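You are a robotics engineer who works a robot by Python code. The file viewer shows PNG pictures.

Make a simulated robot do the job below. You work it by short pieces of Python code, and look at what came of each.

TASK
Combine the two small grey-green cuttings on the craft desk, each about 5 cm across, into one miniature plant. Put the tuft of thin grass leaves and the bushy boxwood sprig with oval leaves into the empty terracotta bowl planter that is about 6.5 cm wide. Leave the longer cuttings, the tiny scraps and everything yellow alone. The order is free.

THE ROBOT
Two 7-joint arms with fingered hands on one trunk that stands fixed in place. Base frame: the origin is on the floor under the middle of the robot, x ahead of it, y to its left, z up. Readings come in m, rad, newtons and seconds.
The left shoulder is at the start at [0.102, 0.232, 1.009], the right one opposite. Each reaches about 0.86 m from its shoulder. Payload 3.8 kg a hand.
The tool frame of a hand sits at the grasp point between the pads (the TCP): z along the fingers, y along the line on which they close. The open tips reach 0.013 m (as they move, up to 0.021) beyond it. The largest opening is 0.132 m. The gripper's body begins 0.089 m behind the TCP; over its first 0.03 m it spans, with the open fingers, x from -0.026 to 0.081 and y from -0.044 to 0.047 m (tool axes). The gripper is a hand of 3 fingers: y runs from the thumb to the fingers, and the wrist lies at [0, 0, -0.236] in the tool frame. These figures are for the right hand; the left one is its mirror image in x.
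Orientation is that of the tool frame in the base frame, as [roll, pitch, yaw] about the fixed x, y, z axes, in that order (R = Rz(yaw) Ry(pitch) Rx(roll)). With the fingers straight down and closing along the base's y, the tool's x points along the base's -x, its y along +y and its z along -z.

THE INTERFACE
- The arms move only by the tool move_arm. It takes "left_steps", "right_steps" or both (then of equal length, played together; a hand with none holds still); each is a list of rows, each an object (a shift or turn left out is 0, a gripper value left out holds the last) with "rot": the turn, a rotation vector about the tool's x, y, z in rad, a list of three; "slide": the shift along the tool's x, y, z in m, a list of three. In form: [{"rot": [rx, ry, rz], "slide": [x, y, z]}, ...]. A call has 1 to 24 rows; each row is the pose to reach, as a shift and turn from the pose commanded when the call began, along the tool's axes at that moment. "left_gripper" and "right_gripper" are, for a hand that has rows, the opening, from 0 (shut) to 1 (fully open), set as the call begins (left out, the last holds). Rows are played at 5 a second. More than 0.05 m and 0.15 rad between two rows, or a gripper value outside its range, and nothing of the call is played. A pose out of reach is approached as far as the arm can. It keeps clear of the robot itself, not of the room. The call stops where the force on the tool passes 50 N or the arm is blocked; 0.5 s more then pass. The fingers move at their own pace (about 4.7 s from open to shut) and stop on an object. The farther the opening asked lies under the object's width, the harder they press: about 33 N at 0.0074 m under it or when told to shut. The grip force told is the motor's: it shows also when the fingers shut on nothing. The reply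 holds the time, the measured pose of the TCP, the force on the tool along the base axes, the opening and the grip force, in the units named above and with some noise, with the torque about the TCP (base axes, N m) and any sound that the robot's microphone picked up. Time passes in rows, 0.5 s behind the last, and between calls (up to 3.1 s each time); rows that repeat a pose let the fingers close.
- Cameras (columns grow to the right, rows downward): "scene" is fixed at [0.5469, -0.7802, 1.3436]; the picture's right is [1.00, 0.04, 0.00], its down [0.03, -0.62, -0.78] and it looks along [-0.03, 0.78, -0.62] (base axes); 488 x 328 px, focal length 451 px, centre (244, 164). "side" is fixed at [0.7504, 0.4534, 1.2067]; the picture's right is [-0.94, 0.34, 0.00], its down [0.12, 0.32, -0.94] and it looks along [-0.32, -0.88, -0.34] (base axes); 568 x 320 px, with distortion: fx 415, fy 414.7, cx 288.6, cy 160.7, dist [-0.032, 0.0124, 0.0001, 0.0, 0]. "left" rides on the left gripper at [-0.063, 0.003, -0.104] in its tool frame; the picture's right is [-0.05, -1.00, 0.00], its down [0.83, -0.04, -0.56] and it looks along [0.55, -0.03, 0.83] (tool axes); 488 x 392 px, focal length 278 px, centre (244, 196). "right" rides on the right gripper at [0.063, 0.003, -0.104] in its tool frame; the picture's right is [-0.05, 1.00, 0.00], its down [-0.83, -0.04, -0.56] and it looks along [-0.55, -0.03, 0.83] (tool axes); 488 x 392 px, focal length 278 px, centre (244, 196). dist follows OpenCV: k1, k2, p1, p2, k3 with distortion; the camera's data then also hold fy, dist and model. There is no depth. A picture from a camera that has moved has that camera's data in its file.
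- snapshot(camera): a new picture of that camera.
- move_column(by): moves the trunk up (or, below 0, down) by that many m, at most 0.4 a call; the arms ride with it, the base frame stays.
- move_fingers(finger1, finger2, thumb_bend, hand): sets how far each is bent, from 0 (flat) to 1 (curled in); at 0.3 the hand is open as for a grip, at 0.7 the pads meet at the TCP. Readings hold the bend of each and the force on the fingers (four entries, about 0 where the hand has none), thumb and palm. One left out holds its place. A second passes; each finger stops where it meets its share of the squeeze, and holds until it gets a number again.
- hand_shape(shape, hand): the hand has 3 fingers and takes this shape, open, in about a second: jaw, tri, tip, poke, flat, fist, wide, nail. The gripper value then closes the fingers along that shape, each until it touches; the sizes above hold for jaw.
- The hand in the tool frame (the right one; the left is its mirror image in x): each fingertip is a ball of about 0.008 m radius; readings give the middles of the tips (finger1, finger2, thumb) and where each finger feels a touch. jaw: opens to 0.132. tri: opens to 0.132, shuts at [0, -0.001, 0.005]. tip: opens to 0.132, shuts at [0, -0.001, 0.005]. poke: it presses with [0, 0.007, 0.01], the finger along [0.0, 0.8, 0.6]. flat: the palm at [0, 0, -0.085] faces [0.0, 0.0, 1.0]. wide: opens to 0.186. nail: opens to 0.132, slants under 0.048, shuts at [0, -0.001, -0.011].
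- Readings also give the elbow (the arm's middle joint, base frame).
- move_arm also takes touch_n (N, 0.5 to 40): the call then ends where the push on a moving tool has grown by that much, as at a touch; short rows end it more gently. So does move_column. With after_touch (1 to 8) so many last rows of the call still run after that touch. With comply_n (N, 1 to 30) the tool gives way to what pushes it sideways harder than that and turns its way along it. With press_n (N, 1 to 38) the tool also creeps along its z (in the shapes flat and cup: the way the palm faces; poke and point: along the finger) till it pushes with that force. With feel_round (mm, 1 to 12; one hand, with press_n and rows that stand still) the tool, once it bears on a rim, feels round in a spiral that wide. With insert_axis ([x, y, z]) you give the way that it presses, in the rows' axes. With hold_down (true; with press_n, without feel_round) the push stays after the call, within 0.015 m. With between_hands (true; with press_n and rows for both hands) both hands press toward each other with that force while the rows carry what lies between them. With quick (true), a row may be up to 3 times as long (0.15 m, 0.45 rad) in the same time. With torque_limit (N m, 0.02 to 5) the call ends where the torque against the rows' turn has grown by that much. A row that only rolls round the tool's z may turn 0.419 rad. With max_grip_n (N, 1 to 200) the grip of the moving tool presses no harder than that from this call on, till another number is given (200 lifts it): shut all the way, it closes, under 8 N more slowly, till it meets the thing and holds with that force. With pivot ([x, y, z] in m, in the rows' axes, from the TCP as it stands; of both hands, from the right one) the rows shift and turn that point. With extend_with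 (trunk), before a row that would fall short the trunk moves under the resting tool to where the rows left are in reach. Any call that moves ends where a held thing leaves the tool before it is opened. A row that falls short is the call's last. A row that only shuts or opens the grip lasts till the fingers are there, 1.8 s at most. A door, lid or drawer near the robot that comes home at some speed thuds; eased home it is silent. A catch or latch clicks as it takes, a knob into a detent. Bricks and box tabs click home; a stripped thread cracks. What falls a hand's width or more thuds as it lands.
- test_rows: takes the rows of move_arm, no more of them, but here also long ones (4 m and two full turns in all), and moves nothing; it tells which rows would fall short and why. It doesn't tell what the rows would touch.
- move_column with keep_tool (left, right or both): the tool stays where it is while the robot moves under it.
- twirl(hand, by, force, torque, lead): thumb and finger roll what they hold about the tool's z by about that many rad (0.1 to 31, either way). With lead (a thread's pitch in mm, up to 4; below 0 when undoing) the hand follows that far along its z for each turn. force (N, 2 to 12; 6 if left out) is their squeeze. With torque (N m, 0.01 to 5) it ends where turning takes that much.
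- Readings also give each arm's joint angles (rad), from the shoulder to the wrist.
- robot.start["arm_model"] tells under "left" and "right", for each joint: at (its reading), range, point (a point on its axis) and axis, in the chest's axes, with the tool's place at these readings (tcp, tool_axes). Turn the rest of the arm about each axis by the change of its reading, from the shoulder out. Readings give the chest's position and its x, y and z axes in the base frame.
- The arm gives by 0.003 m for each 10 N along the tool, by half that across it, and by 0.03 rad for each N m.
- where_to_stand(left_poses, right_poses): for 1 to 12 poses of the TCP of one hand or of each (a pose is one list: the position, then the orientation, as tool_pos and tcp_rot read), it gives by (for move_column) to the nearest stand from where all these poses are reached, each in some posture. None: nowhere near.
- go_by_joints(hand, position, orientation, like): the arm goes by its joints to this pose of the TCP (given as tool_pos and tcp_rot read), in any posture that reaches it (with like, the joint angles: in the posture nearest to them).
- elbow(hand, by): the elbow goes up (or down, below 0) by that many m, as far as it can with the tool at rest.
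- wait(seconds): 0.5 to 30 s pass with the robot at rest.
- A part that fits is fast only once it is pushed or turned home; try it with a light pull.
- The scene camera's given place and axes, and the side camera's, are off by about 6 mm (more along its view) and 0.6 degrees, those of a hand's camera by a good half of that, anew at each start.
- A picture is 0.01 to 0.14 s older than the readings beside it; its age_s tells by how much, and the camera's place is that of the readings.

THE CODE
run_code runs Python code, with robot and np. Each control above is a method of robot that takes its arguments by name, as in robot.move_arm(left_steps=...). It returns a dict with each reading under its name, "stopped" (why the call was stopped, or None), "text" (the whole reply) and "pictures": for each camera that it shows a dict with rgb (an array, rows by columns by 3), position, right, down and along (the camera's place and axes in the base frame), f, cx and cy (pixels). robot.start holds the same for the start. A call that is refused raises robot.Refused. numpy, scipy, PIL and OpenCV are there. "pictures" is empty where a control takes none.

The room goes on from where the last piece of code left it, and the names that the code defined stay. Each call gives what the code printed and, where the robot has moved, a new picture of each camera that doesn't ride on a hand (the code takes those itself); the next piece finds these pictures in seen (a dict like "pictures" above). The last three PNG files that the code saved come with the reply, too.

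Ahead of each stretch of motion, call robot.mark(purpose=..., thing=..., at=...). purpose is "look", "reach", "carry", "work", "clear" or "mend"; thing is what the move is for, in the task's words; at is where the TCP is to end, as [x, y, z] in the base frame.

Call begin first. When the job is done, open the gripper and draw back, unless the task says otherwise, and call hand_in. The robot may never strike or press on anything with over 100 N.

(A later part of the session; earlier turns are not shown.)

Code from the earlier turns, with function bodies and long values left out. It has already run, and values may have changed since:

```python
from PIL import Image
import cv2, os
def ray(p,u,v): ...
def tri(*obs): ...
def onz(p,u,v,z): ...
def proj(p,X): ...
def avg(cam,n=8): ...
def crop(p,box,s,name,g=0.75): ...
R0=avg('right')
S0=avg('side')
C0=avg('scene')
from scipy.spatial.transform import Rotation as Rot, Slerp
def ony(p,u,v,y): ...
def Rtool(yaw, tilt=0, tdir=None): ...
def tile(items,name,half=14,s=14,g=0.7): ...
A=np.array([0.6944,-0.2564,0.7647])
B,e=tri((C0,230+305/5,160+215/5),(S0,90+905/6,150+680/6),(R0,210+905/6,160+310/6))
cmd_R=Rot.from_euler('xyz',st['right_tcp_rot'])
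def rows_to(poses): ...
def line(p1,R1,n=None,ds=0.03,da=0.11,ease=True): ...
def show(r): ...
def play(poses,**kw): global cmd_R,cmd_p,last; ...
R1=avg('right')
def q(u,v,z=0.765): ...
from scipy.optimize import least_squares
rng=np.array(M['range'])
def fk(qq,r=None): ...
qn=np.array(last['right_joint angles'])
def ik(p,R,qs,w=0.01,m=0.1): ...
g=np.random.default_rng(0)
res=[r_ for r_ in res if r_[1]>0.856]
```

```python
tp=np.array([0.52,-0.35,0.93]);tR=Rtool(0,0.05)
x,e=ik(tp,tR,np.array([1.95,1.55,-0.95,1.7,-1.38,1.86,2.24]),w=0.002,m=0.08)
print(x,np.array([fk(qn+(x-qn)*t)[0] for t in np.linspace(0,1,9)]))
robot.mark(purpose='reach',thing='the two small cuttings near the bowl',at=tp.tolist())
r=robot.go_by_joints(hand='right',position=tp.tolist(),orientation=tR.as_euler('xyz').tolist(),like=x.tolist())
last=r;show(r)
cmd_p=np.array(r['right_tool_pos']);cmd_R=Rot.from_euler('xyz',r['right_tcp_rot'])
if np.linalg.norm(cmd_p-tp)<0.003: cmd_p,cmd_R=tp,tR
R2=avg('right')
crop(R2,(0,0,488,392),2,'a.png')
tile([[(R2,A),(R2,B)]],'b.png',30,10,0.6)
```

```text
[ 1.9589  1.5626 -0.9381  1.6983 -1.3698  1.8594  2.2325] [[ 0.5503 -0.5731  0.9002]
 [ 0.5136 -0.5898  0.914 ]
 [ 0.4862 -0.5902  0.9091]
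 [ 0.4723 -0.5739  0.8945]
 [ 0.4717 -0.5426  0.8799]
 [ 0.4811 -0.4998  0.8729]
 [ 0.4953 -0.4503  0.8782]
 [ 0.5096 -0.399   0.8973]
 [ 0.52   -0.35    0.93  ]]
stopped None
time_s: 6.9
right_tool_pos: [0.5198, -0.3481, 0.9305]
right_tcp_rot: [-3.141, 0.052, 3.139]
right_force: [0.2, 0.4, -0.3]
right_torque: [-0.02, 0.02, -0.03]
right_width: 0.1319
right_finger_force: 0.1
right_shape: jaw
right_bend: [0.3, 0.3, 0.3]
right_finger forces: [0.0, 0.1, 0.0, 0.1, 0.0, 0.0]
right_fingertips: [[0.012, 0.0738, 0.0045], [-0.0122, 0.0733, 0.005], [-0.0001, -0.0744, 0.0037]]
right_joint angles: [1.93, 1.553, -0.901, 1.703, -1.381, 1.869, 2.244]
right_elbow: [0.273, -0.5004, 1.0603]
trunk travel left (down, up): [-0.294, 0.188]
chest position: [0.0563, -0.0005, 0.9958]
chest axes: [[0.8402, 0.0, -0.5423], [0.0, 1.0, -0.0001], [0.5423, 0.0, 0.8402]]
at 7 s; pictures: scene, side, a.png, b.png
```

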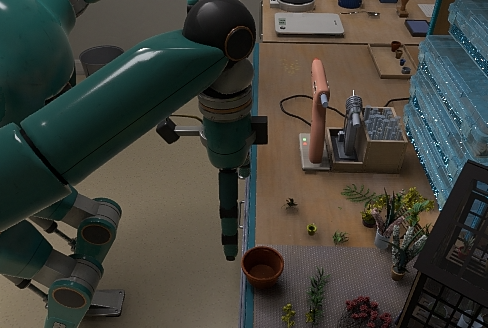

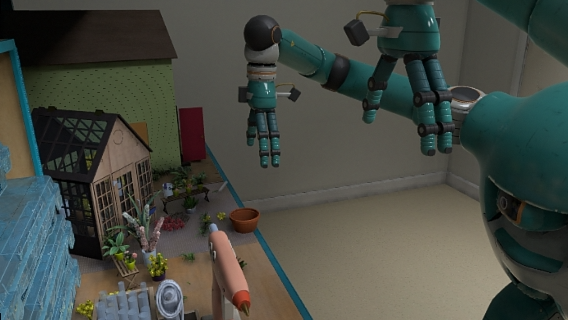

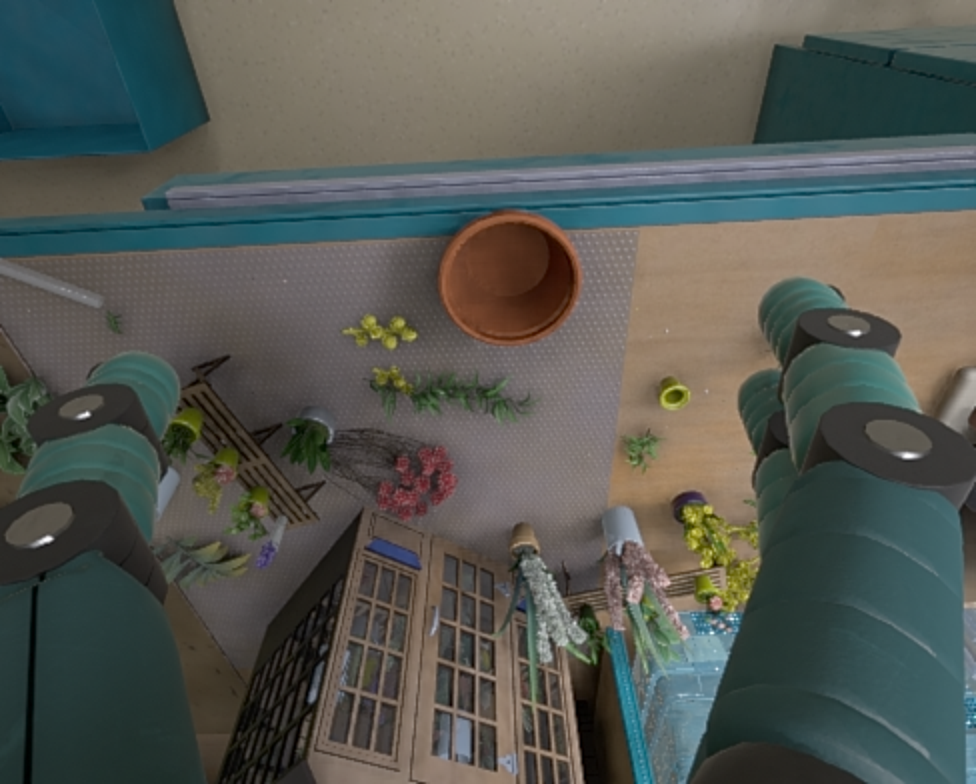

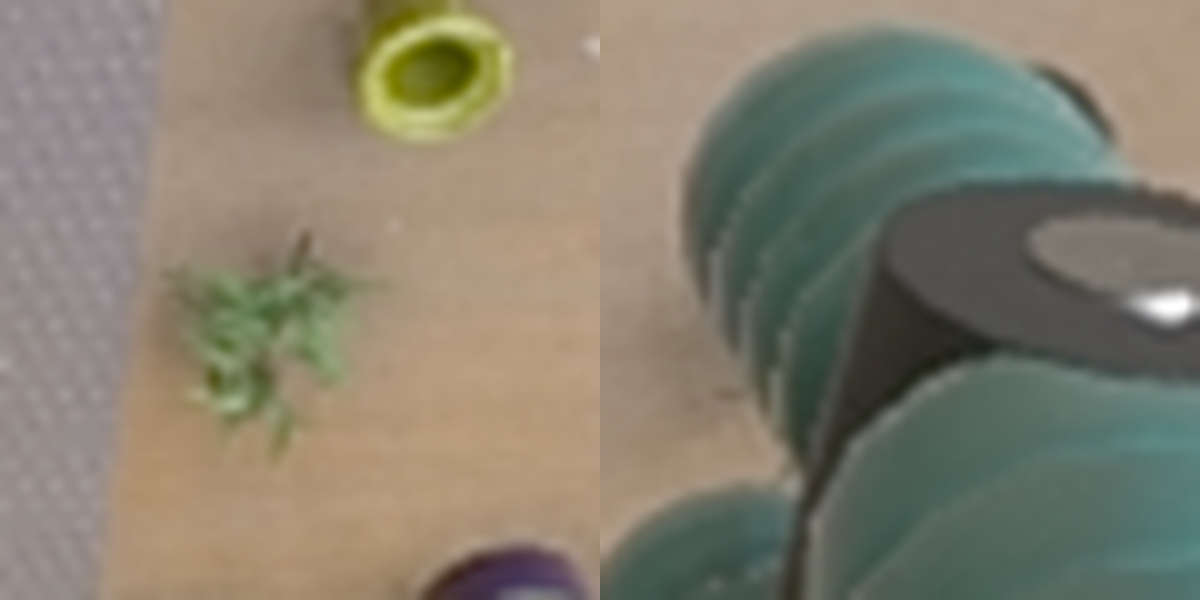

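```python
tp=[0.603,-0.205,0.845]
ps=line(tp,Rtool(0,0.0),ds=0.02)
t=robot.test_rows(right_steps=rows_to(ps));print(t['text'],len(ps))
if 'every row is in reach' in t['text']:
    robot.mark(purpose='reach',thing='small bushy cutting',at=tp)
    r=play(ps,right_gripper=0.55)
    R3=avg('right')
    crop(R3,(0,0,488,392),2,'a.png')
    tile([[(R3,A),(R3,B)]],'b.png',36,9,0.55)
```

```text
every row is in reach
right fingertips at the last pose, as now bent (base frame): [[0.591, -0.131, 0.84], [0.615, -0.131, 0.84], [0.603, -0.28, 0.841]] 10
stopped None
time_s: 9.2
right_tool_pos: [0.6019, -0.2041, 0.8444]
right_tcp_rot: [3.138, -0.003, 3.136]
right_force: [-0.6, 0.5, -0.7]
right_torque: [-0.01, -0.01, 0.0]
right_width: 0.0722
right_finger_force: 0.1
right_shape: jaw
right_bend: [0.48, 0.48, 0.48]
right_finger forces: [0.0, 0.1, 0.0, 0.0, 0.0, 0.1]
right_fingertips: [[0.0123, 0.0439, 0.0055], [-0.0118, 0.0428, 0.005], [0.0001, -0.0451, 0.004]]
right_joint angles: [1.96, 1.059, -1.026, 1.429, -1.571, 1.798, 2.395]
right_elbow: [0.3854, -0.3953, 1.0151]
right joints allow a turn about the tool's z of: [0.524, -5.236]
trunk travel left (down, up): [-0.294, 0.188]
chest position: [0.0565, -0.0004, 0.9957]
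chest axes: [[0.8401, -0.0001, -0.5425], [0.0, 1.0, -0.0001], [0.5425, 0.0001, 0.8401]]
at 9 s; pictures: scene, side, a.png, b.png
```

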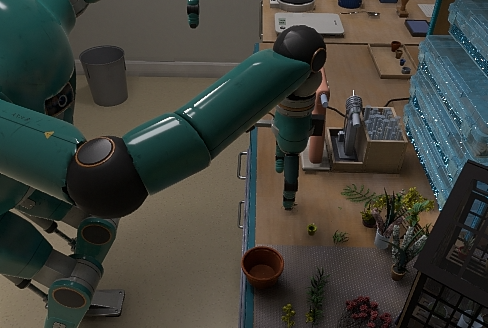

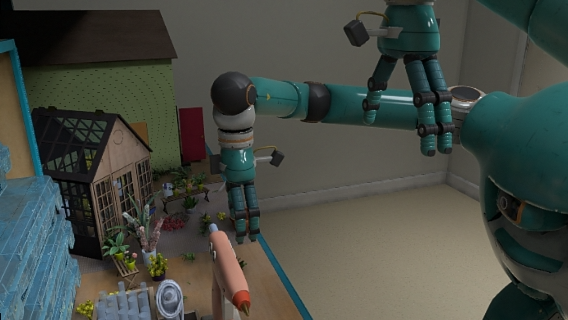

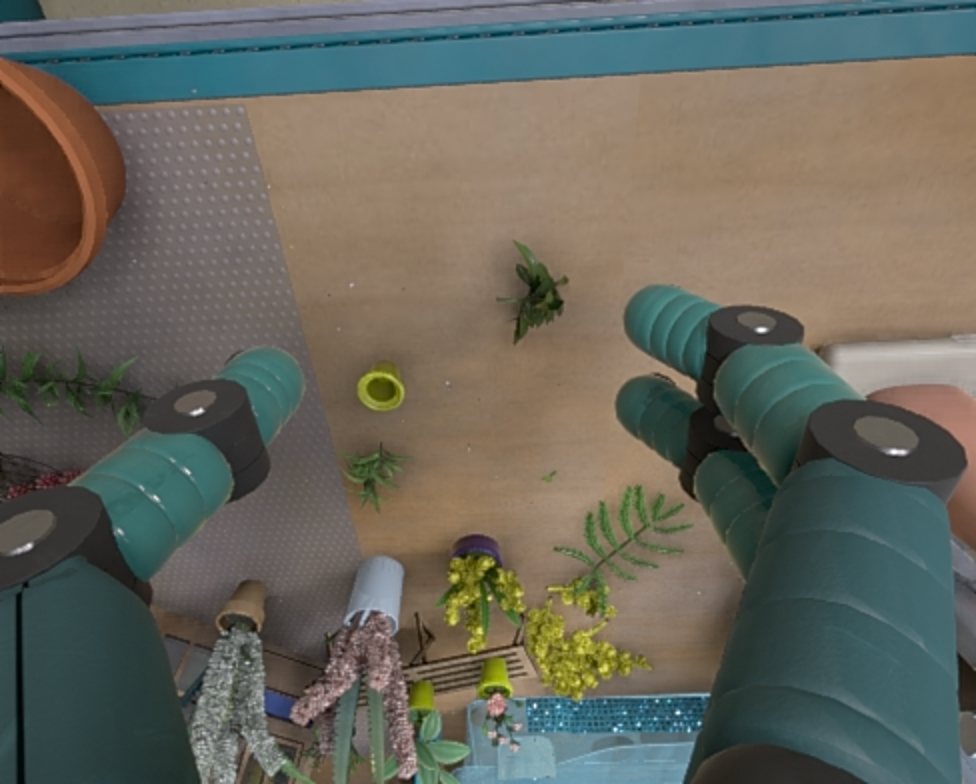

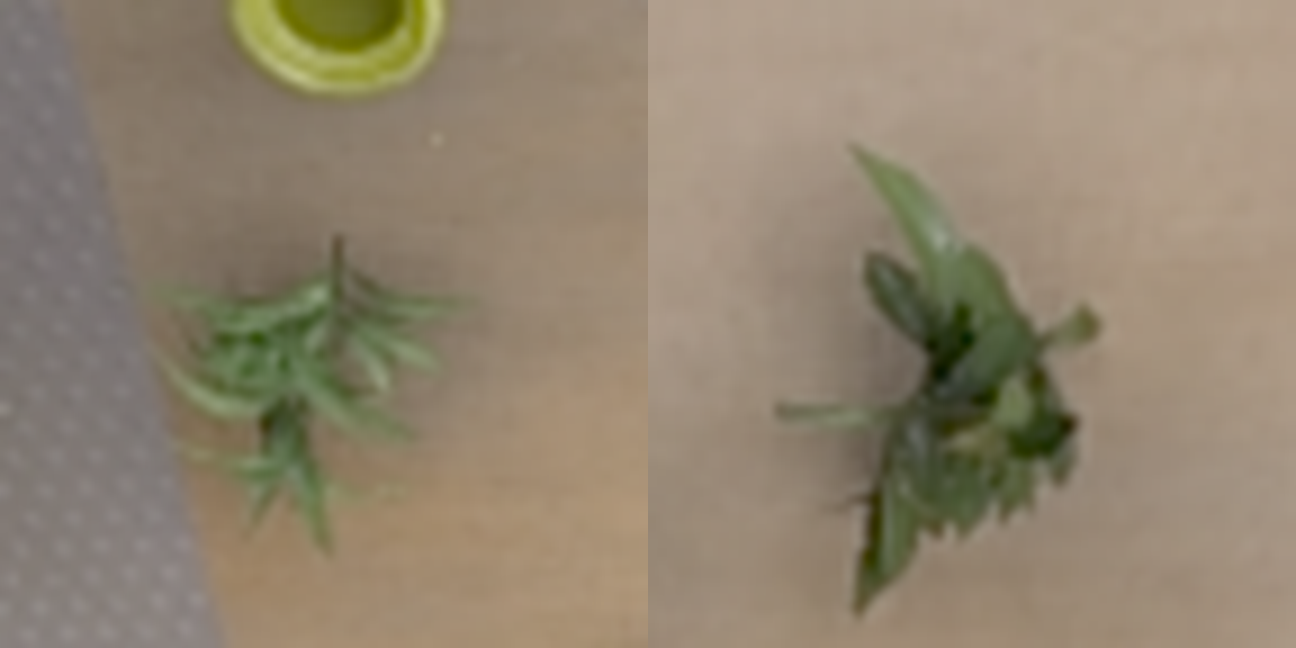

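```python
C3=avg('scene');S3=avg('side')
def blob(p,u,v,w=2,sign=1):
    a=np.asarray(p['rgb'],float).mean(2)*sign;u0,v0=int(u),int(v)
    s=a[v0-w:v0+w+1,u0-w:u0+w+1];k=np.unravel_index(s.argmax(),s.shape);v0+=k[0]-w;u0+=k[1]-w
    s=a[v0-1:v0+2,u0-1:u0+2]-np.median(a[v0-3:v0+4,u0-3:u0+4]);s=np.clip(s,0,None)
    return (u0+0.5+(s.sum(0)@[-1,0,1])/s.sum(),v0+0.5+(s.sum(1)@[-1,0,1])/s.sum())
F={
'speck1':[(R3,*blob(R3,351/2,285/2)),(R2,*blob(R2,666/2,330/2)),(R0,*blob(R0,210+668/6,160+291/6))],
'speck2':[(R3,*blob(R3,447/2,383/2)),(R2,*blob(R2,707/2,391/2)),(R0,*blob(R0,210+752/6,160+406/6))],
'corner':[(R3,245/2,106/2),(R2,639/2,231/2),(R0,210+612/6,160+122/6)],
'scrap':[(R3,549/2,476/2),(R0,210+862/6,160+523/6),(C0,230+549/5,160+240/5),(S0,90+593/6,150+798/6)],
'scrap2':[(R1,578/2,182/2),(R0,60+595/7,170+255/7),(R2,114/2,322/2),(S0,130+850/10,140+515/10)],
'foot':[(R1,724/2,153/2),(R0,60+835/7,170+325/7),(R2,229/2,357/2),(S0,130+790/10,140+615/10)],
'pot':[(R3,381/2,390/2),(R2,674/2,397/2),(R0,210+688/6,160+420/6),(C0,230+408/5,160+340/5)],
'bowl':[(C0,230+163/5,160+518/5),(S0,90+928/6,150+387/6),(R0,210+378/6,160+226/6),(R2,510/2,280/2)],
}
for k,o in F.items(): print(k,tri(*o))
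tile([[(R3,B)]],'a.png',36,14,0.5)
tile([[(R3,A)]],'b.png',28,18,0.7)
crop(R2,(210,95,300,185),11,'c.png')
print(proj(R3,A),proj(R3,B))
```

```text
speck1 (array([ 0.6149, -0.2538,  0.7595]), [0.0001, 0.0009, 0.0009])
speck2 (array([ 0.6596, -0.2236,  0.7584]), [0.0002, 0.0008, 0.0008])
corner (array([ 0.5561, -0.2754,  0.7595]), [0.0005, 0.0007, 0.0005])
scrap (array([ 0.7052, -0.1808,  0.7616]), [0.0036, 0.0044, 0.0076, 0.005])
scrap2 (array([ 0.5918, -0.5586,  0.758 ]), [0.0028, 0.0023, 0.0026, 0.0024])
foot (array([ 0.6178, -0.5036,  0.7573]), [0.0022, 0.0018, 0.0027, 0.0024])
pot (array([ 0.6435, -0.2487,  0.7822]), [0.0046, 0.0029, 0.0027, 0.0038])
bowl (array([ 0.5624, -0.3395,  0.7929]), [0.0061, 0.0043, 0.0027, 0.002])
[189.3802 231.3543] [269.9868 140.4118]
at 9 s; pictures: a.png, b.png, c.png
```

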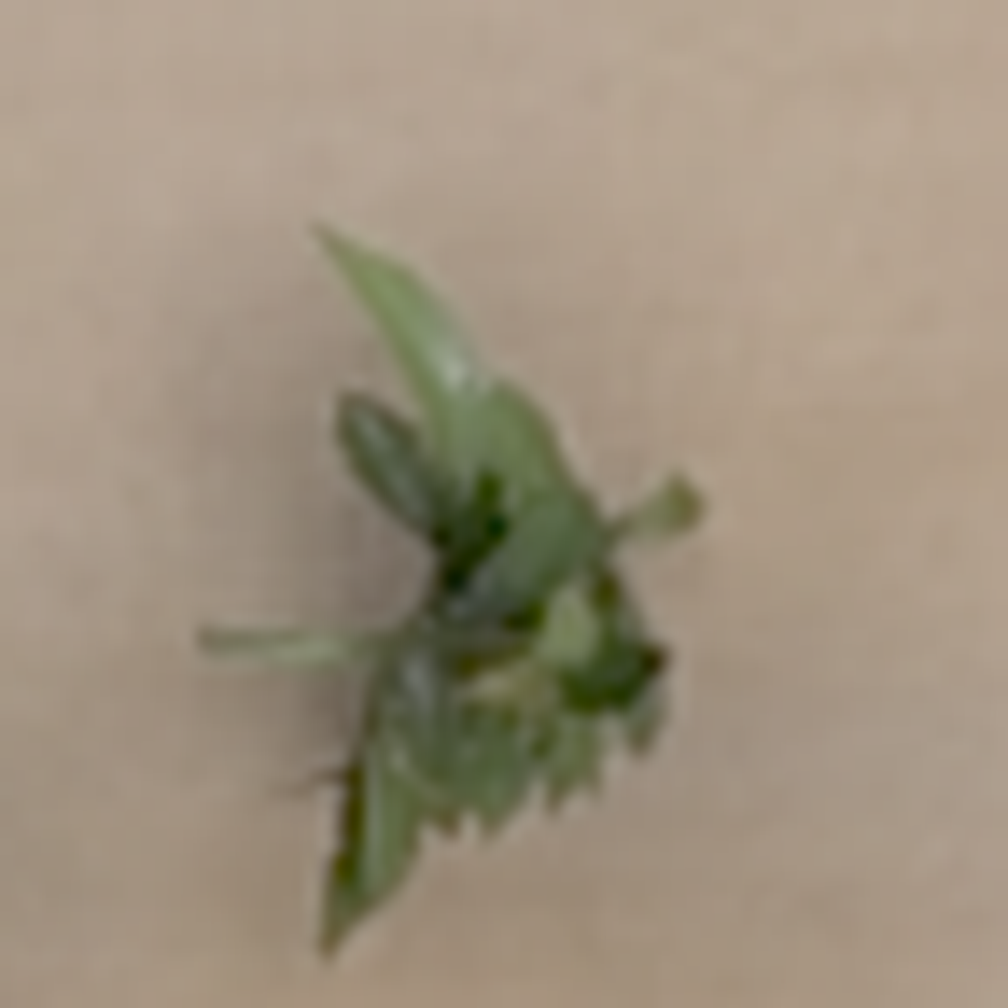

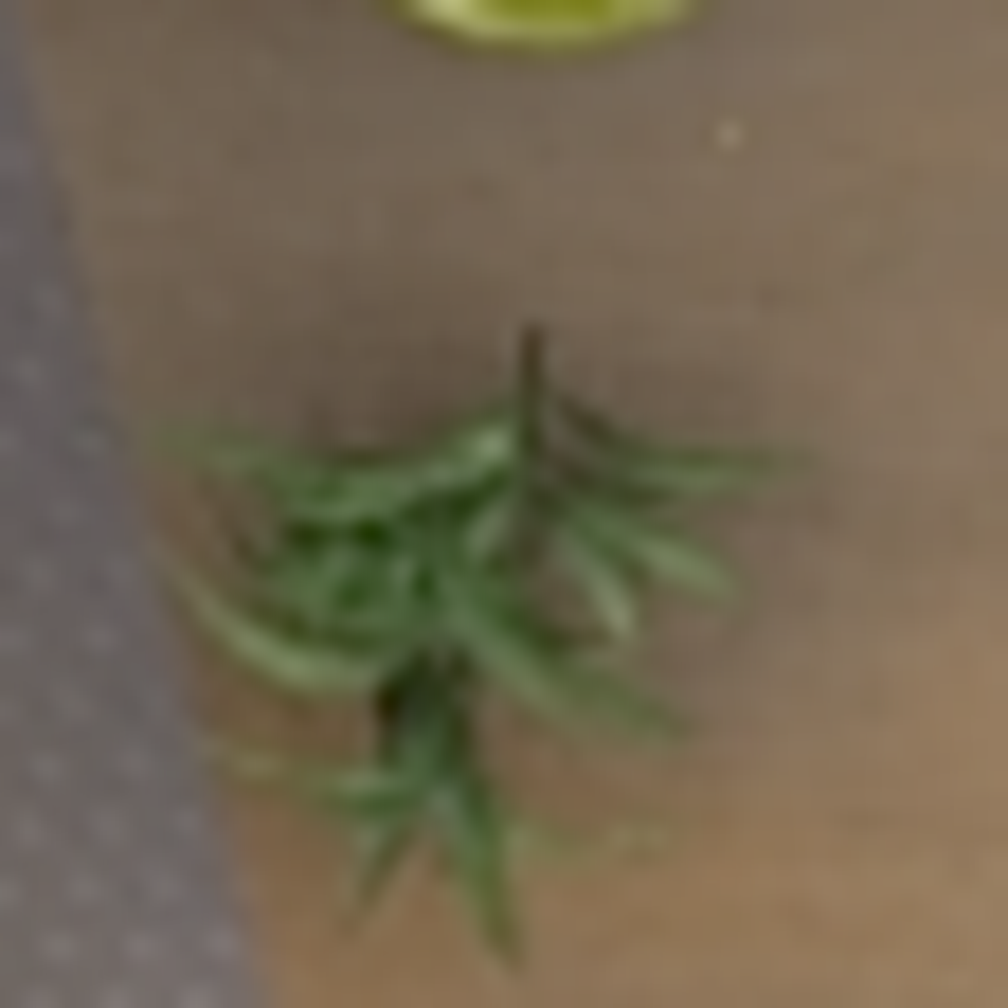

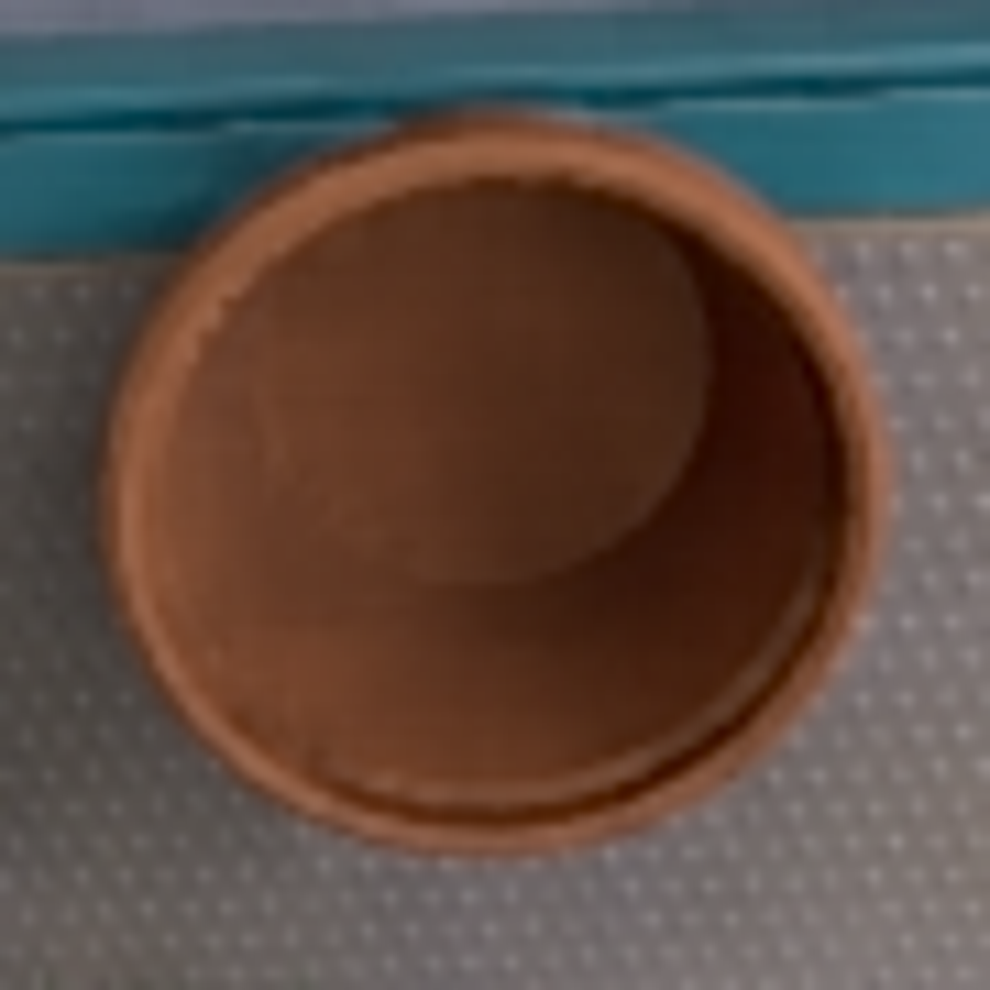

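```python
def tips(r):
    R=Rot.from_euler('xyz',r['right_tcp_rot']);return np.array(r['right_tool_pos'])+R.apply(np.array(r['right_fingertips']))
def overlay(p,box,s,name,balls=(),pts=(),g=0.7):
    a=np.clip(255*(np.asarray(p['rgb'],float)/255)**g,0,255).astype(np.uint8)
    im=Image.fromarray(a).crop(box);im=np.array(im.resize((im.width*s,im.height*s),Image.BICUBIC))
    for X,rad in balls:
        d=X-p['position'];d/=np.linalg.norm(d);e1=np.cross(d,[0.3,0.5,0.1]);e1/=np.linalg.norm(e1);e2=np.cross(d,e1)
        for t in np.linspace(0,6.28,30):
            uv=(proj(p,X+rad*(np.cos(t)*e1+np.sin(t)*e2))-box[:2])*s;cv2.circle(im,tuple(int(k) for k in uv),1,(255,0,0),-1)
    for X in pts:
        uv=(proj(p,X)-box[:2])*s;cv2.circle(im,tuple(int(k) for k in uv),2,(255,0,255),-1)
    Image.fromarray(im).save(name)
T3=tips(last);bl=[(t,0.008) for t in T3]
overlay(R3,(90,110,370,250),4,'a.png',bl)
overlay(C3,(260,150,320,220),12,'b.png',bl)
overlay(S3,(215,195,275,255),14,'c.png',bl)
for p in (R3,C3,S3): print([proj(p,t) for t in T3])
```

```text
[array([345.3001, 148.5119]), array([335.5908, 196.4431]), array([144.3041, 183.8853])]
[array([282.3871, 168.7404]), array([296.0905, 169.3455]), array([291.1344, 203.2691])]
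[array([255.085 , 235.9013]), array([241.3497, 237.7618]), array([236.6202, 214.106 ])]
at 9 s; pictures: a.png, b.png, c.png
```

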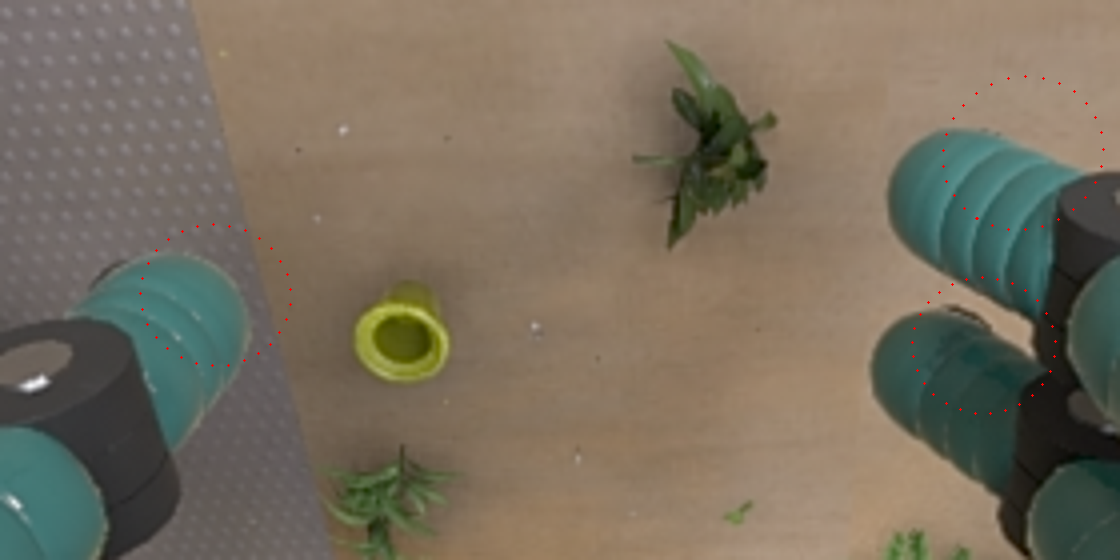

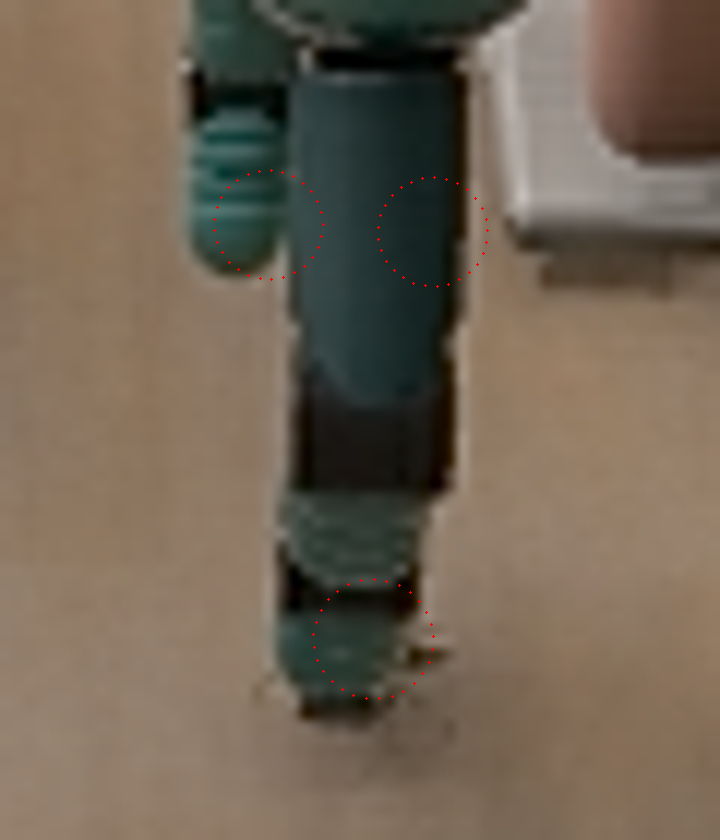

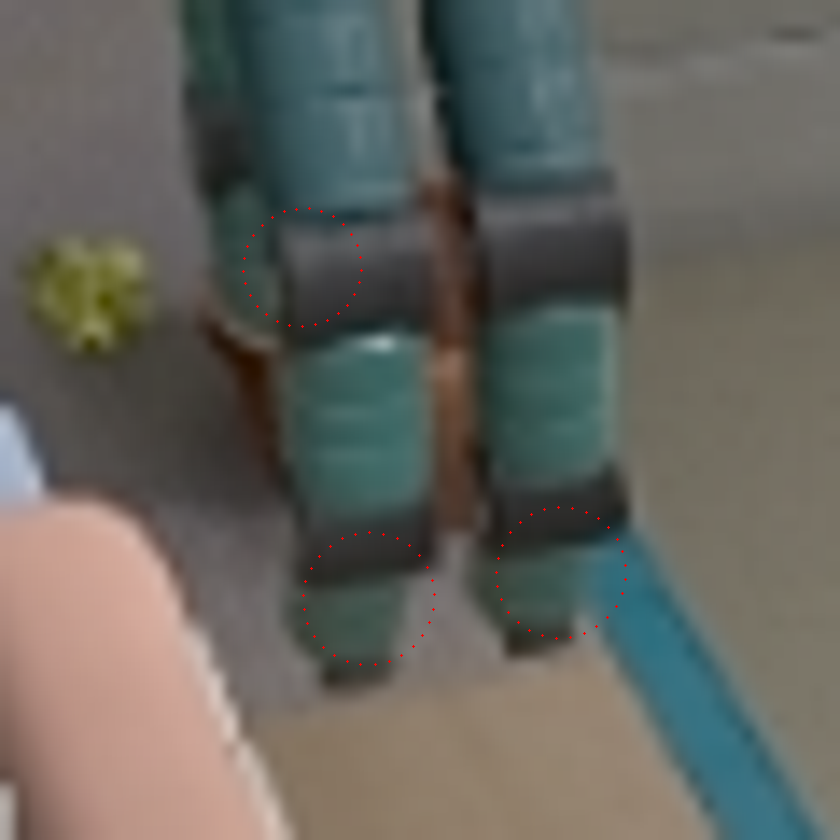

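```python
for p in (R0,R1,R2,R3):p['cam']=0
for p in (C0,C3):p['cam']=1
for p in (S0,S3):p['cam']=2
def corr(p,c):
    Rm=np.array([p['right'],p['down'],p['along']]).T
    d=c[6*p['cam']:6*p['cam']+6];o=dict(p)
    o['position']=np.array(p['position'])+Rm@d[:3];Rn=Rm@Rot.from_rotvec(d[3:]).as_matrix()
    o['right'],o['down'],o['along']=Rn.T;return o
T2=np.array([0.5198,-0.3481,0.9305])+Rot.from_euler('xyz',[-3.141,0.052,3.139]).apply([[0.012,0.0738,0.0045],[-0.0122,0.0733,0.005],[-0.0001,-0.0744,0.0037]])
K=[(R3,T3[0],329.3,159.5),(R3,T3[1],323.5,203),(R3,T3[2],134.3,190.8),(R2,T2[0],400.5,158.5),(R2,T2[1],388,202.5),(R2,T2[2],68.5,195),
(C3,T3[0],279.6,168.75),(C3,T3[2],288.3,203.75),(S3,T3[0],252.9,236.2),(S3,T3[1],239.9,238.6),(S3,T3[2],234.1,215.4)]
names=list(F)
def resid(x):
    c=x[:18];X=x[18:].reshape(-1,3);o=[]
    for k,n in enumerate(names):
        for p,u,v in F[n]:o+=list((proj(corr(p,c),X[k])-[u,v])/(0.4 if 'speck' in n else 0.8))
    for p,Xk,u,v in K:o+=list((proj(corr(p,c),Xk)-[u,v])/(1.5 if p['cam']==0 else 0.7))
    o+=list(c/np.array([.004]*3+[.006]*3+([.008]*3+[.01]*3)*2))
    return np.array(o)
s=least_squares(resid,np.r_[np.zeros(18),np.concatenate([tri(*F[n])[0] for n in names])],x_scale=0.01)
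CC=s.x[:18];print(CC.reshape(3,6),np.sqrt(np.mean(s.fun**2)))
for n,X in zip(names,s.x[18:].reshape(-1,3)):print(n,X)
r0,r1,r2,r3,c0,s0=[corr(p,CC) for p in (R0,R1,R2,R3,C0,S0)]
def b3(u,v):return (r3,234+u/14,104+v/14)
def a3(u,v):return (r3,161+u/18,203+v/18)
B2,e=tri((c0,230+305/5,160+215/5),(s0,90+905/6,150+680/6),(r0,210+905/6,160+310/6),b3(500,620));print('B',B2,e)
A2,e=tri((c0,230+547/5,160+388/5),(s0,90+597/6,150+643/6),(r0,628/2,493/2),(r2,641/2,449/2),a3(430,600));print('A',A2,e)
tile([[(c0,B2),(s0,B2),(r0,B2)],[(c0,A2),(s0,A2),(r2,A2)]],'a.png',16,12)
for p in (c0,s0,r0,r2):print(np.round(proj(p,B2))-16,np.round(proj(p,A2))-16)
overlay(r3,(90,110,370,260),4,'b.png',bl,[A2,B2])
```

```text
[[ 0.0053 -0.0039 -0.0024 -0.0018  0.0062 -0.0002]
 [ 0.0004 -0.0017 -0.0019 -0.0014  0.0056  0.0018]
 [ 0.0018  0.0005 -0.0022  0.0023  0.0037  0.006 ]] 0.5340756895230949
speck1 [ 0.6101 -0.2464  0.7618]
speck2 [ 0.654  -0.2163  0.7613]
corner [ 0.552  -0.268   0.7608]
scrap [ 0.7049 -0.1754  0.7618]
scrap2 [ 0.5872 -0.5487  0.7634]
foot [ 0.6138 -0.4953  0.7612]
pot [ 0.647  -0.24    0.7745]
bowl [ 0.5609 -0.3338  0.7921]
B [ 0.6111 -0.1815  0.7755] [0.0026, 0.0019, 0.0029, 0.0013]
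A [ 0.6937 -0.2526  0.7663] [0.0004, 0.0016, 0.0001, 0.0009, 0.0011]
[274. 188.] [324. 222.]
[224. 248.] [173. 240.]
[346. 197.] [298. 230.]
[382. 154.] [304. 208.]
at 9 s; pictures: a.png, b.png
```

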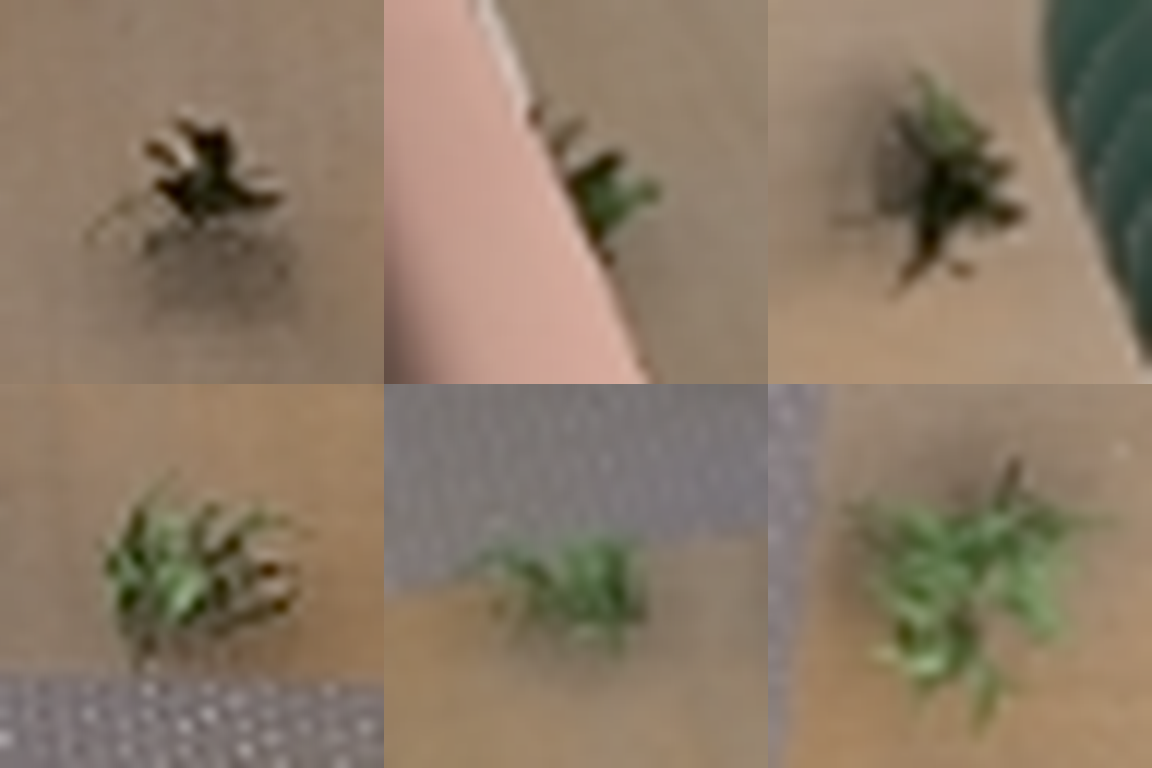

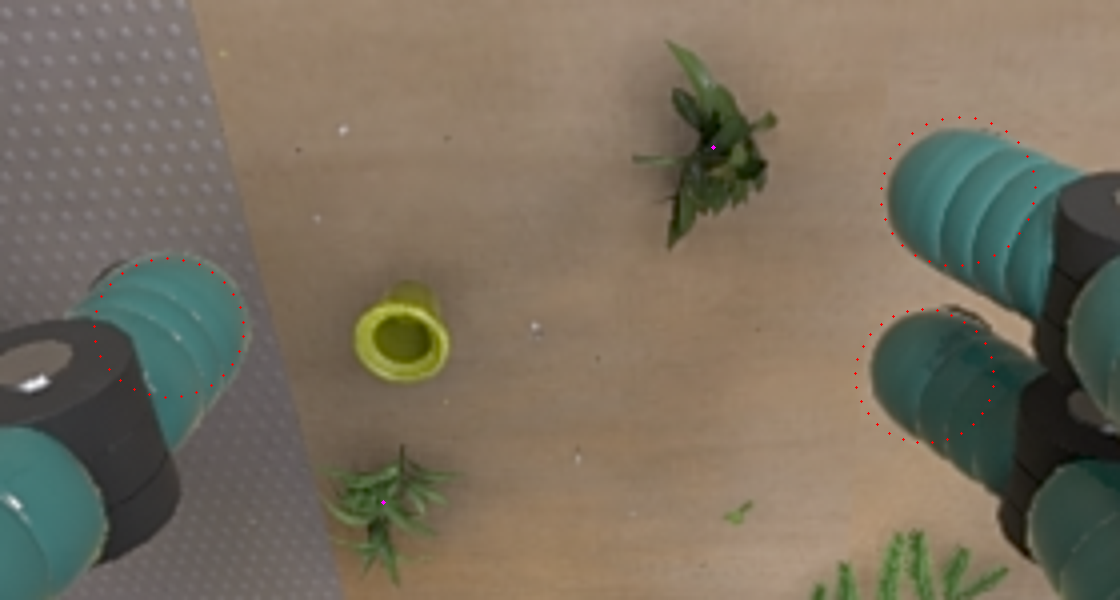

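```python
def bez(ctrl,R1,n,rfrac=1.0):
    C=[cmd_p]+[np.array(c,float) for c in ctrl]
    def at(t):
        Q=C
        while len(Q)>1:Q=[a*(1-t)+b*t for a,b in zip(Q,Q[1:])]
        return Q[0]
    tt=np.linspace(0,1,200);pp=np.array([at(t) for t in tt]);L=np.r_[0,np.cumsum(np.linalg.norm(np.diff(pp,axis=0),axis=1))]
    ts=np.arange(1,n+1)/n;ts=np.clip(0.4*ts+0.6*(3*ts**2-2*ts**3),0,1)
    sl=Slerp([0,1],Rot.concatenate([cmd_R,R1]))
    return [(at(np.interp(t*L[-1],L,tt)),sl(min(1,t/rfrac))) for t in ts]
def hand(n=6):
    p=avg('right',n);p['cam']=0;return corr(p,CC)
def fixed(cam,n=6):
    p=avg(cam,n);p['cam']=1 if cam=='scene' else 2;return corr(p,CC)
gB=[0.611,-0.183,0.7785]
robot.mark(purpose='reach',thing='bushy boxwood sprig',at=gB)
r=play(bez([[0.611,-0.183,0.83],[0.611,-0.183,0.81],gB],Rtool(0),8),right_gripper=0.36,touch_n=4)
r4=hand();bl=[(t,0.008) for t in tips(last)]
overlay(r4,(130,110,350,280),5,'a.png',bl,[B2])
c4=fixed('scene');s4=fixed('side')
tile([[(c4,B2),(s4,B2)]],'b.png',30,10)
```

```text
stopped None
time_s: 12.6
right_tool_pos: [0.612, -0.1821, 0.7792]
right_tcp_rot: [3.137, -0.002, 3.138]
right_force: [0.1, -0.2, 0.2]
right_torque: [-0.04, -0.02, 0.0]
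right_width: 0.0474
right_finger_force: 0.0
right_shape: jaw
right_bend: [0.56, 0.56, 0.56]
right_finger forces: [0.0, 0.0, 0.0, 0.0, 0.0, 0.0]
right_fingertips: [[0.0116, 0.0312, 0.0054], [-0.0122, 0.0316, 0.005], [0.0002, -0.0326, 0.0037]]
right_joint angles: [1.878, 0.983, -1.066, 1.403, -1.644, 1.688, 2.407]
right_elbow: [0.3902, -0.3829, 0.9824]
right joints allow a turn about the tool's z of: [0.524, -5.411]
trunk travel left (down, up): [-0.294, 0.188]
chest position: [0.0564, -0.0005, 0.9958]
chest axes: [[0.8401, 0.0, -0.5424], [0.0, 1.0, 0.0], [0.5424, 0.0, 0.8401]]
at 13 s; pictures: scene, side, a.png, b.png
```

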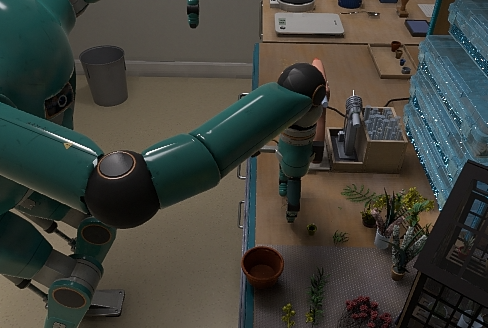

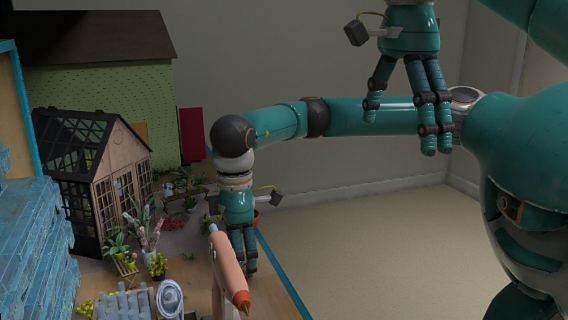

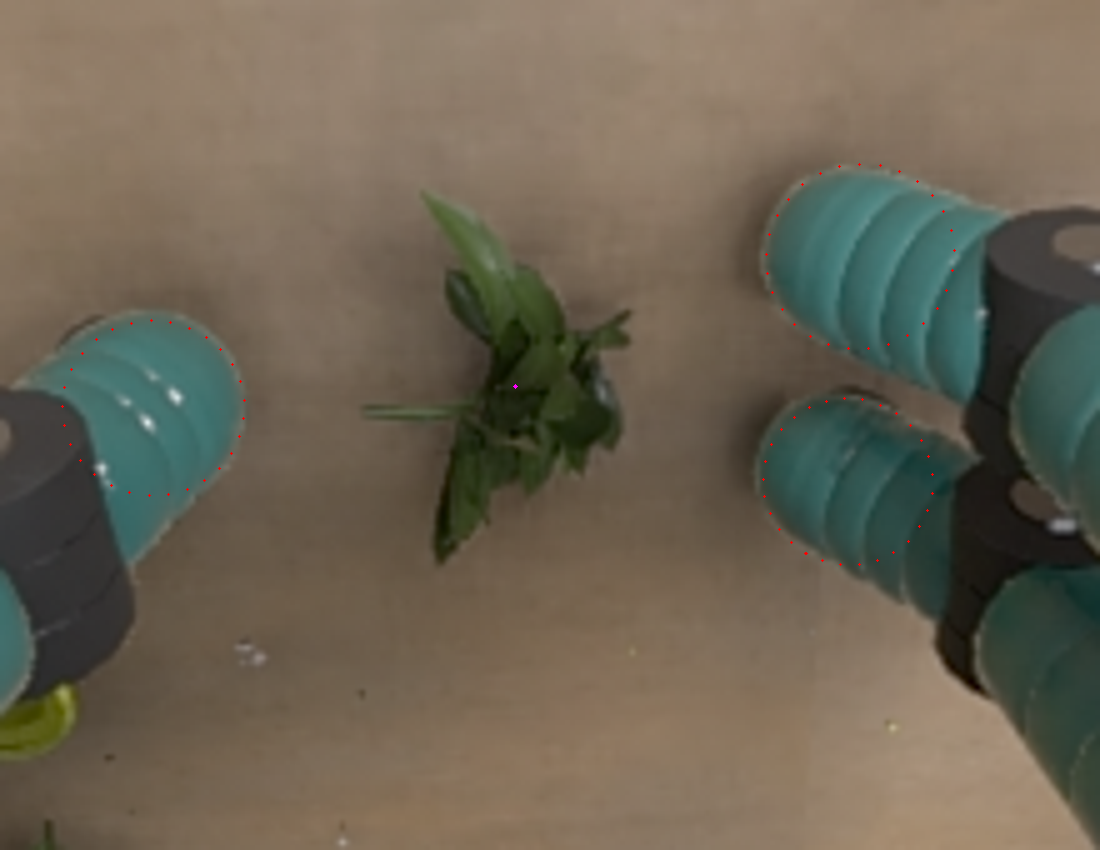

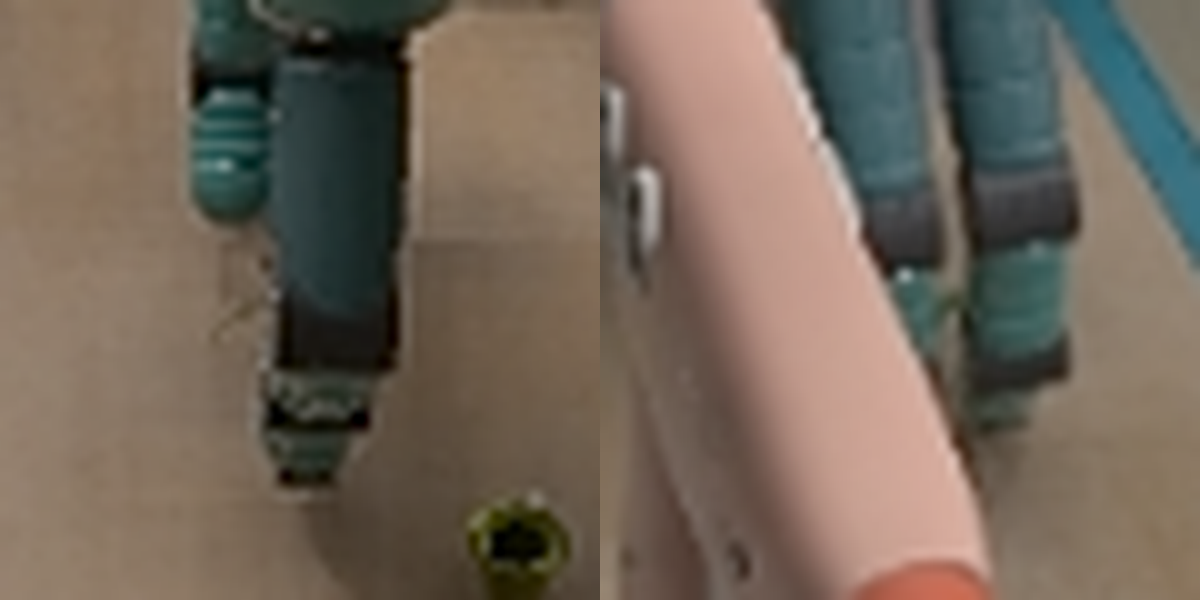

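```python
robot.mark(purpose='reach',thing='bushy boxwood sprig',at=gB)
r=play([(cmd_p,cmd_R)]*2,right_gripper=0.0,max_grip_n=5)
r5=hand();bl=[(t,0.008) for t in tips(last)]
overlay(r5,(130,110,350,280),5,'a.png',bl)
```

```text
stopped None
time_s: 15.0
right_tool_pos: [0.612, -0.1822, 0.7792]
right_tcp_rot: [3.138, -0.002, 3.138]
right_force: [-0.7, 1.5, 0.8]
right_mean force: [-0.05, -0.02, 0.01]
right_torque: [-0.01, -0.03, -0.02]
right_width: 0.0032
right_finger_force: 3.1
right_shape: jaw
right_bend: [0.7, 0.68, 0.69]
right_finger forces: [0.7, 2.7, 0.1, 0.0, 2.9, 0.0]
right_fingertips: [[0.012, 0.0088, 0.0047], [-0.0118, 0.0116, 0.0058], [0.0004, -0.0104, 0.0041]]
right_touch: [[0.0076, 0.0037, 0.0005], [-0.0094, 0.0084, 0.0039], [-0.0023, -0.0046, 0.0029]]
right_joint angles: [1.878, 0.984, -1.066, 1.405, -1.644, 1.688, 2.407]
right_elbow: [0.3867, -0.382, 0.9799]
right joints allow a turn about the tool's z of: [0.524, -5.411]
trunk travel left (down, up): [-0.294, 0.188]
chest position: [0.0564, -0.0005, 0.9957]
chest axes: [[0.8401, 0.0, -0.5424], [0.0, 1.0, 0.0], [0.5424, 0.0, 0.8401]]
at 15 s; pictures: scene, side, a.png
```

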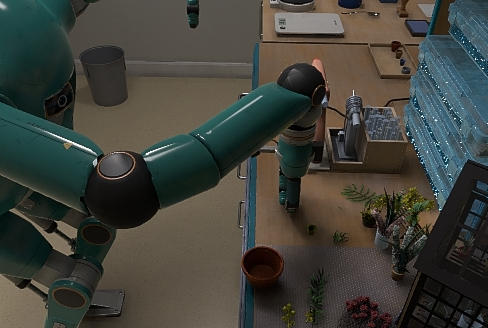

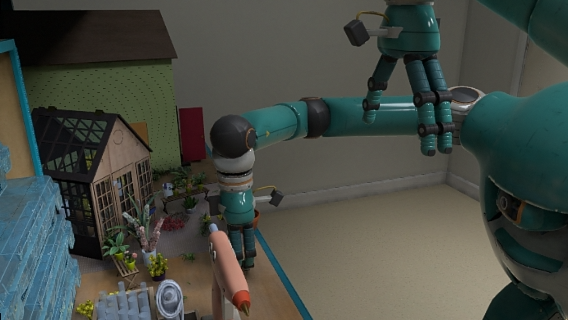

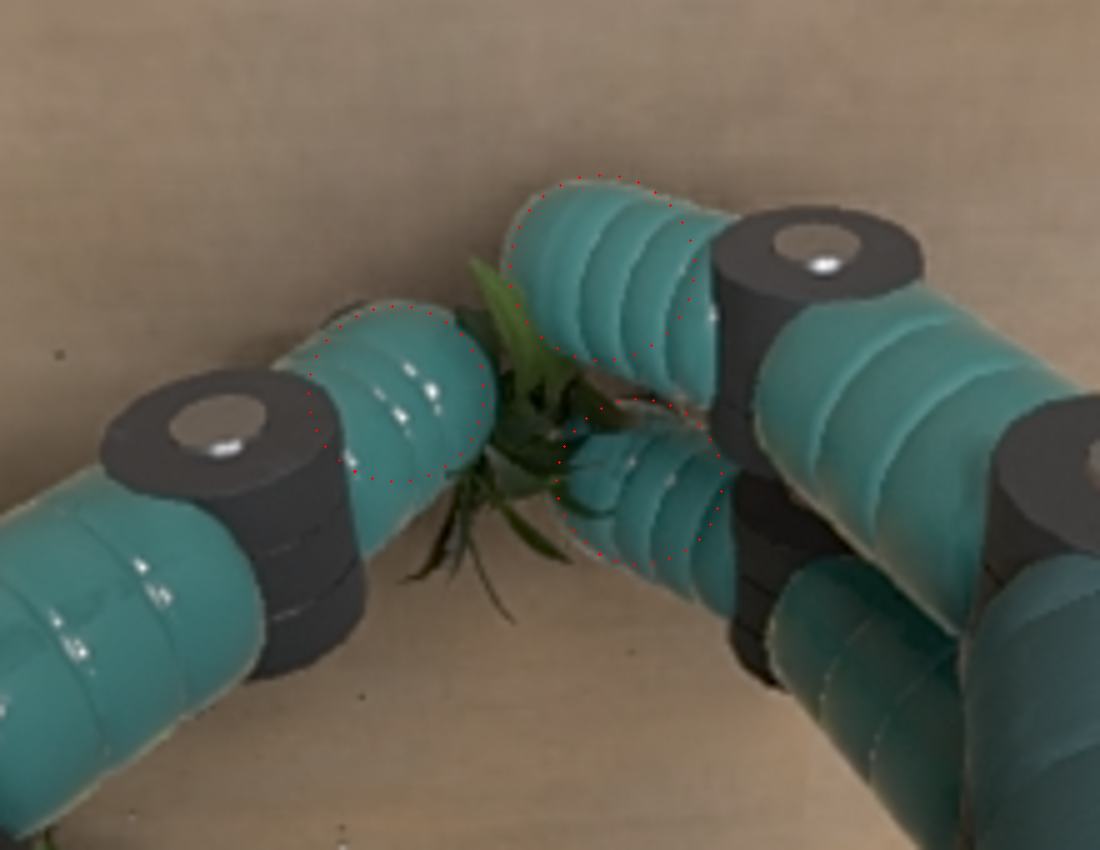

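```python
tp=[0.559,-0.334,0.83]
ps=bez([[0.611,-0.183,0.84],[0.605,-0.20,0.865],[0.559,-0.334,0.875],tp],Rtool(0),15)
t=robot.test_rows(right_steps=rows_to(ps));print(t['text'])
if 'every row is in reach' in t['text']:
    robot.mark(purpose='carry',thing='bushy boxwood sprig',at=[0.559,-0.334,0.808])
    r=play(ps)
    r6=hand();bl=[(t,0.008) for t in tips(last)]
    W=np.array([0.5609,-0.3338,0.7921])
    def ring(c,rad,n=40):return [c+rad*np.array([np.cos(a),np.sin(a),0]) for a in np.linspace(0,2*np.pi,n,endpoint=False)]
    overlay(r6,(130,60,350,260),5,'a.png',bl,ring(W,0.0325)+ring(W,0.028))
    c6=fixed('scene');s6=fixed('side')
    overlay(c6,(225,200,305,300),9,'b.png',bl,ring(W,0.0325,20))
    overlay(s6,(210,170,280,240),12,'c.png',bl,ring(W,0.0325,20))
```

```text
every row is in reach
right fingertips at the last pose, as now bent (base frame): [[0.547, -0.325, 0.825], [0.571, -0.323, 0.824], [0.559, -0.344, 0.826]]
stopped None
time_s: 18.4
right_tool_pos: [0.5588, -0.3335, 0.832]
right_tcp_rot: [3.137, -0.002, 3.138]
right_force: [0.2, -0.5, 0.3]
right_torque: [0.01, 0.01, -0.01]
right_width: 0.0032
right_finger_force: 3.2
right_shape: jaw
right_bend: [0.7, 0.69, 0.69]
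right_finger forces: [0.7, 3.0, 0.1, 0.0, 3.2, 0.1]
right_fingertips: [[0.0122, 0.0077, 0.0051], [-0.0125, 0.0102, 0.0055], [0.0004, -0.0104, 0.0041]]
right_touch: [[0.0084, 0.0044, 0.0014], [-0.0104, 0.0068, 0.0042], [-0.0015, -0.0031, 0.0024]]
right_joint angles: [1.799, 1.414, -0.984, 1.604, -1.492, 1.717, 2.211]
right_elbow: [0.3078, -0.4857, 1.0242]
right joints allow a turn about the tool's z of: [0.698, -5.061]
trunk travel left (down, up): [-0.294, 0.188]
chest position: [0.0564, -0.0005, 0.9956]
chest axes: [[0.84, 0.0, -0.5426], [0.0, 1.0, 0.0], [0.5426, 0.0, 0.84]]
at 18 s; pictures: scene, side, a.png, b.png, c.png
```

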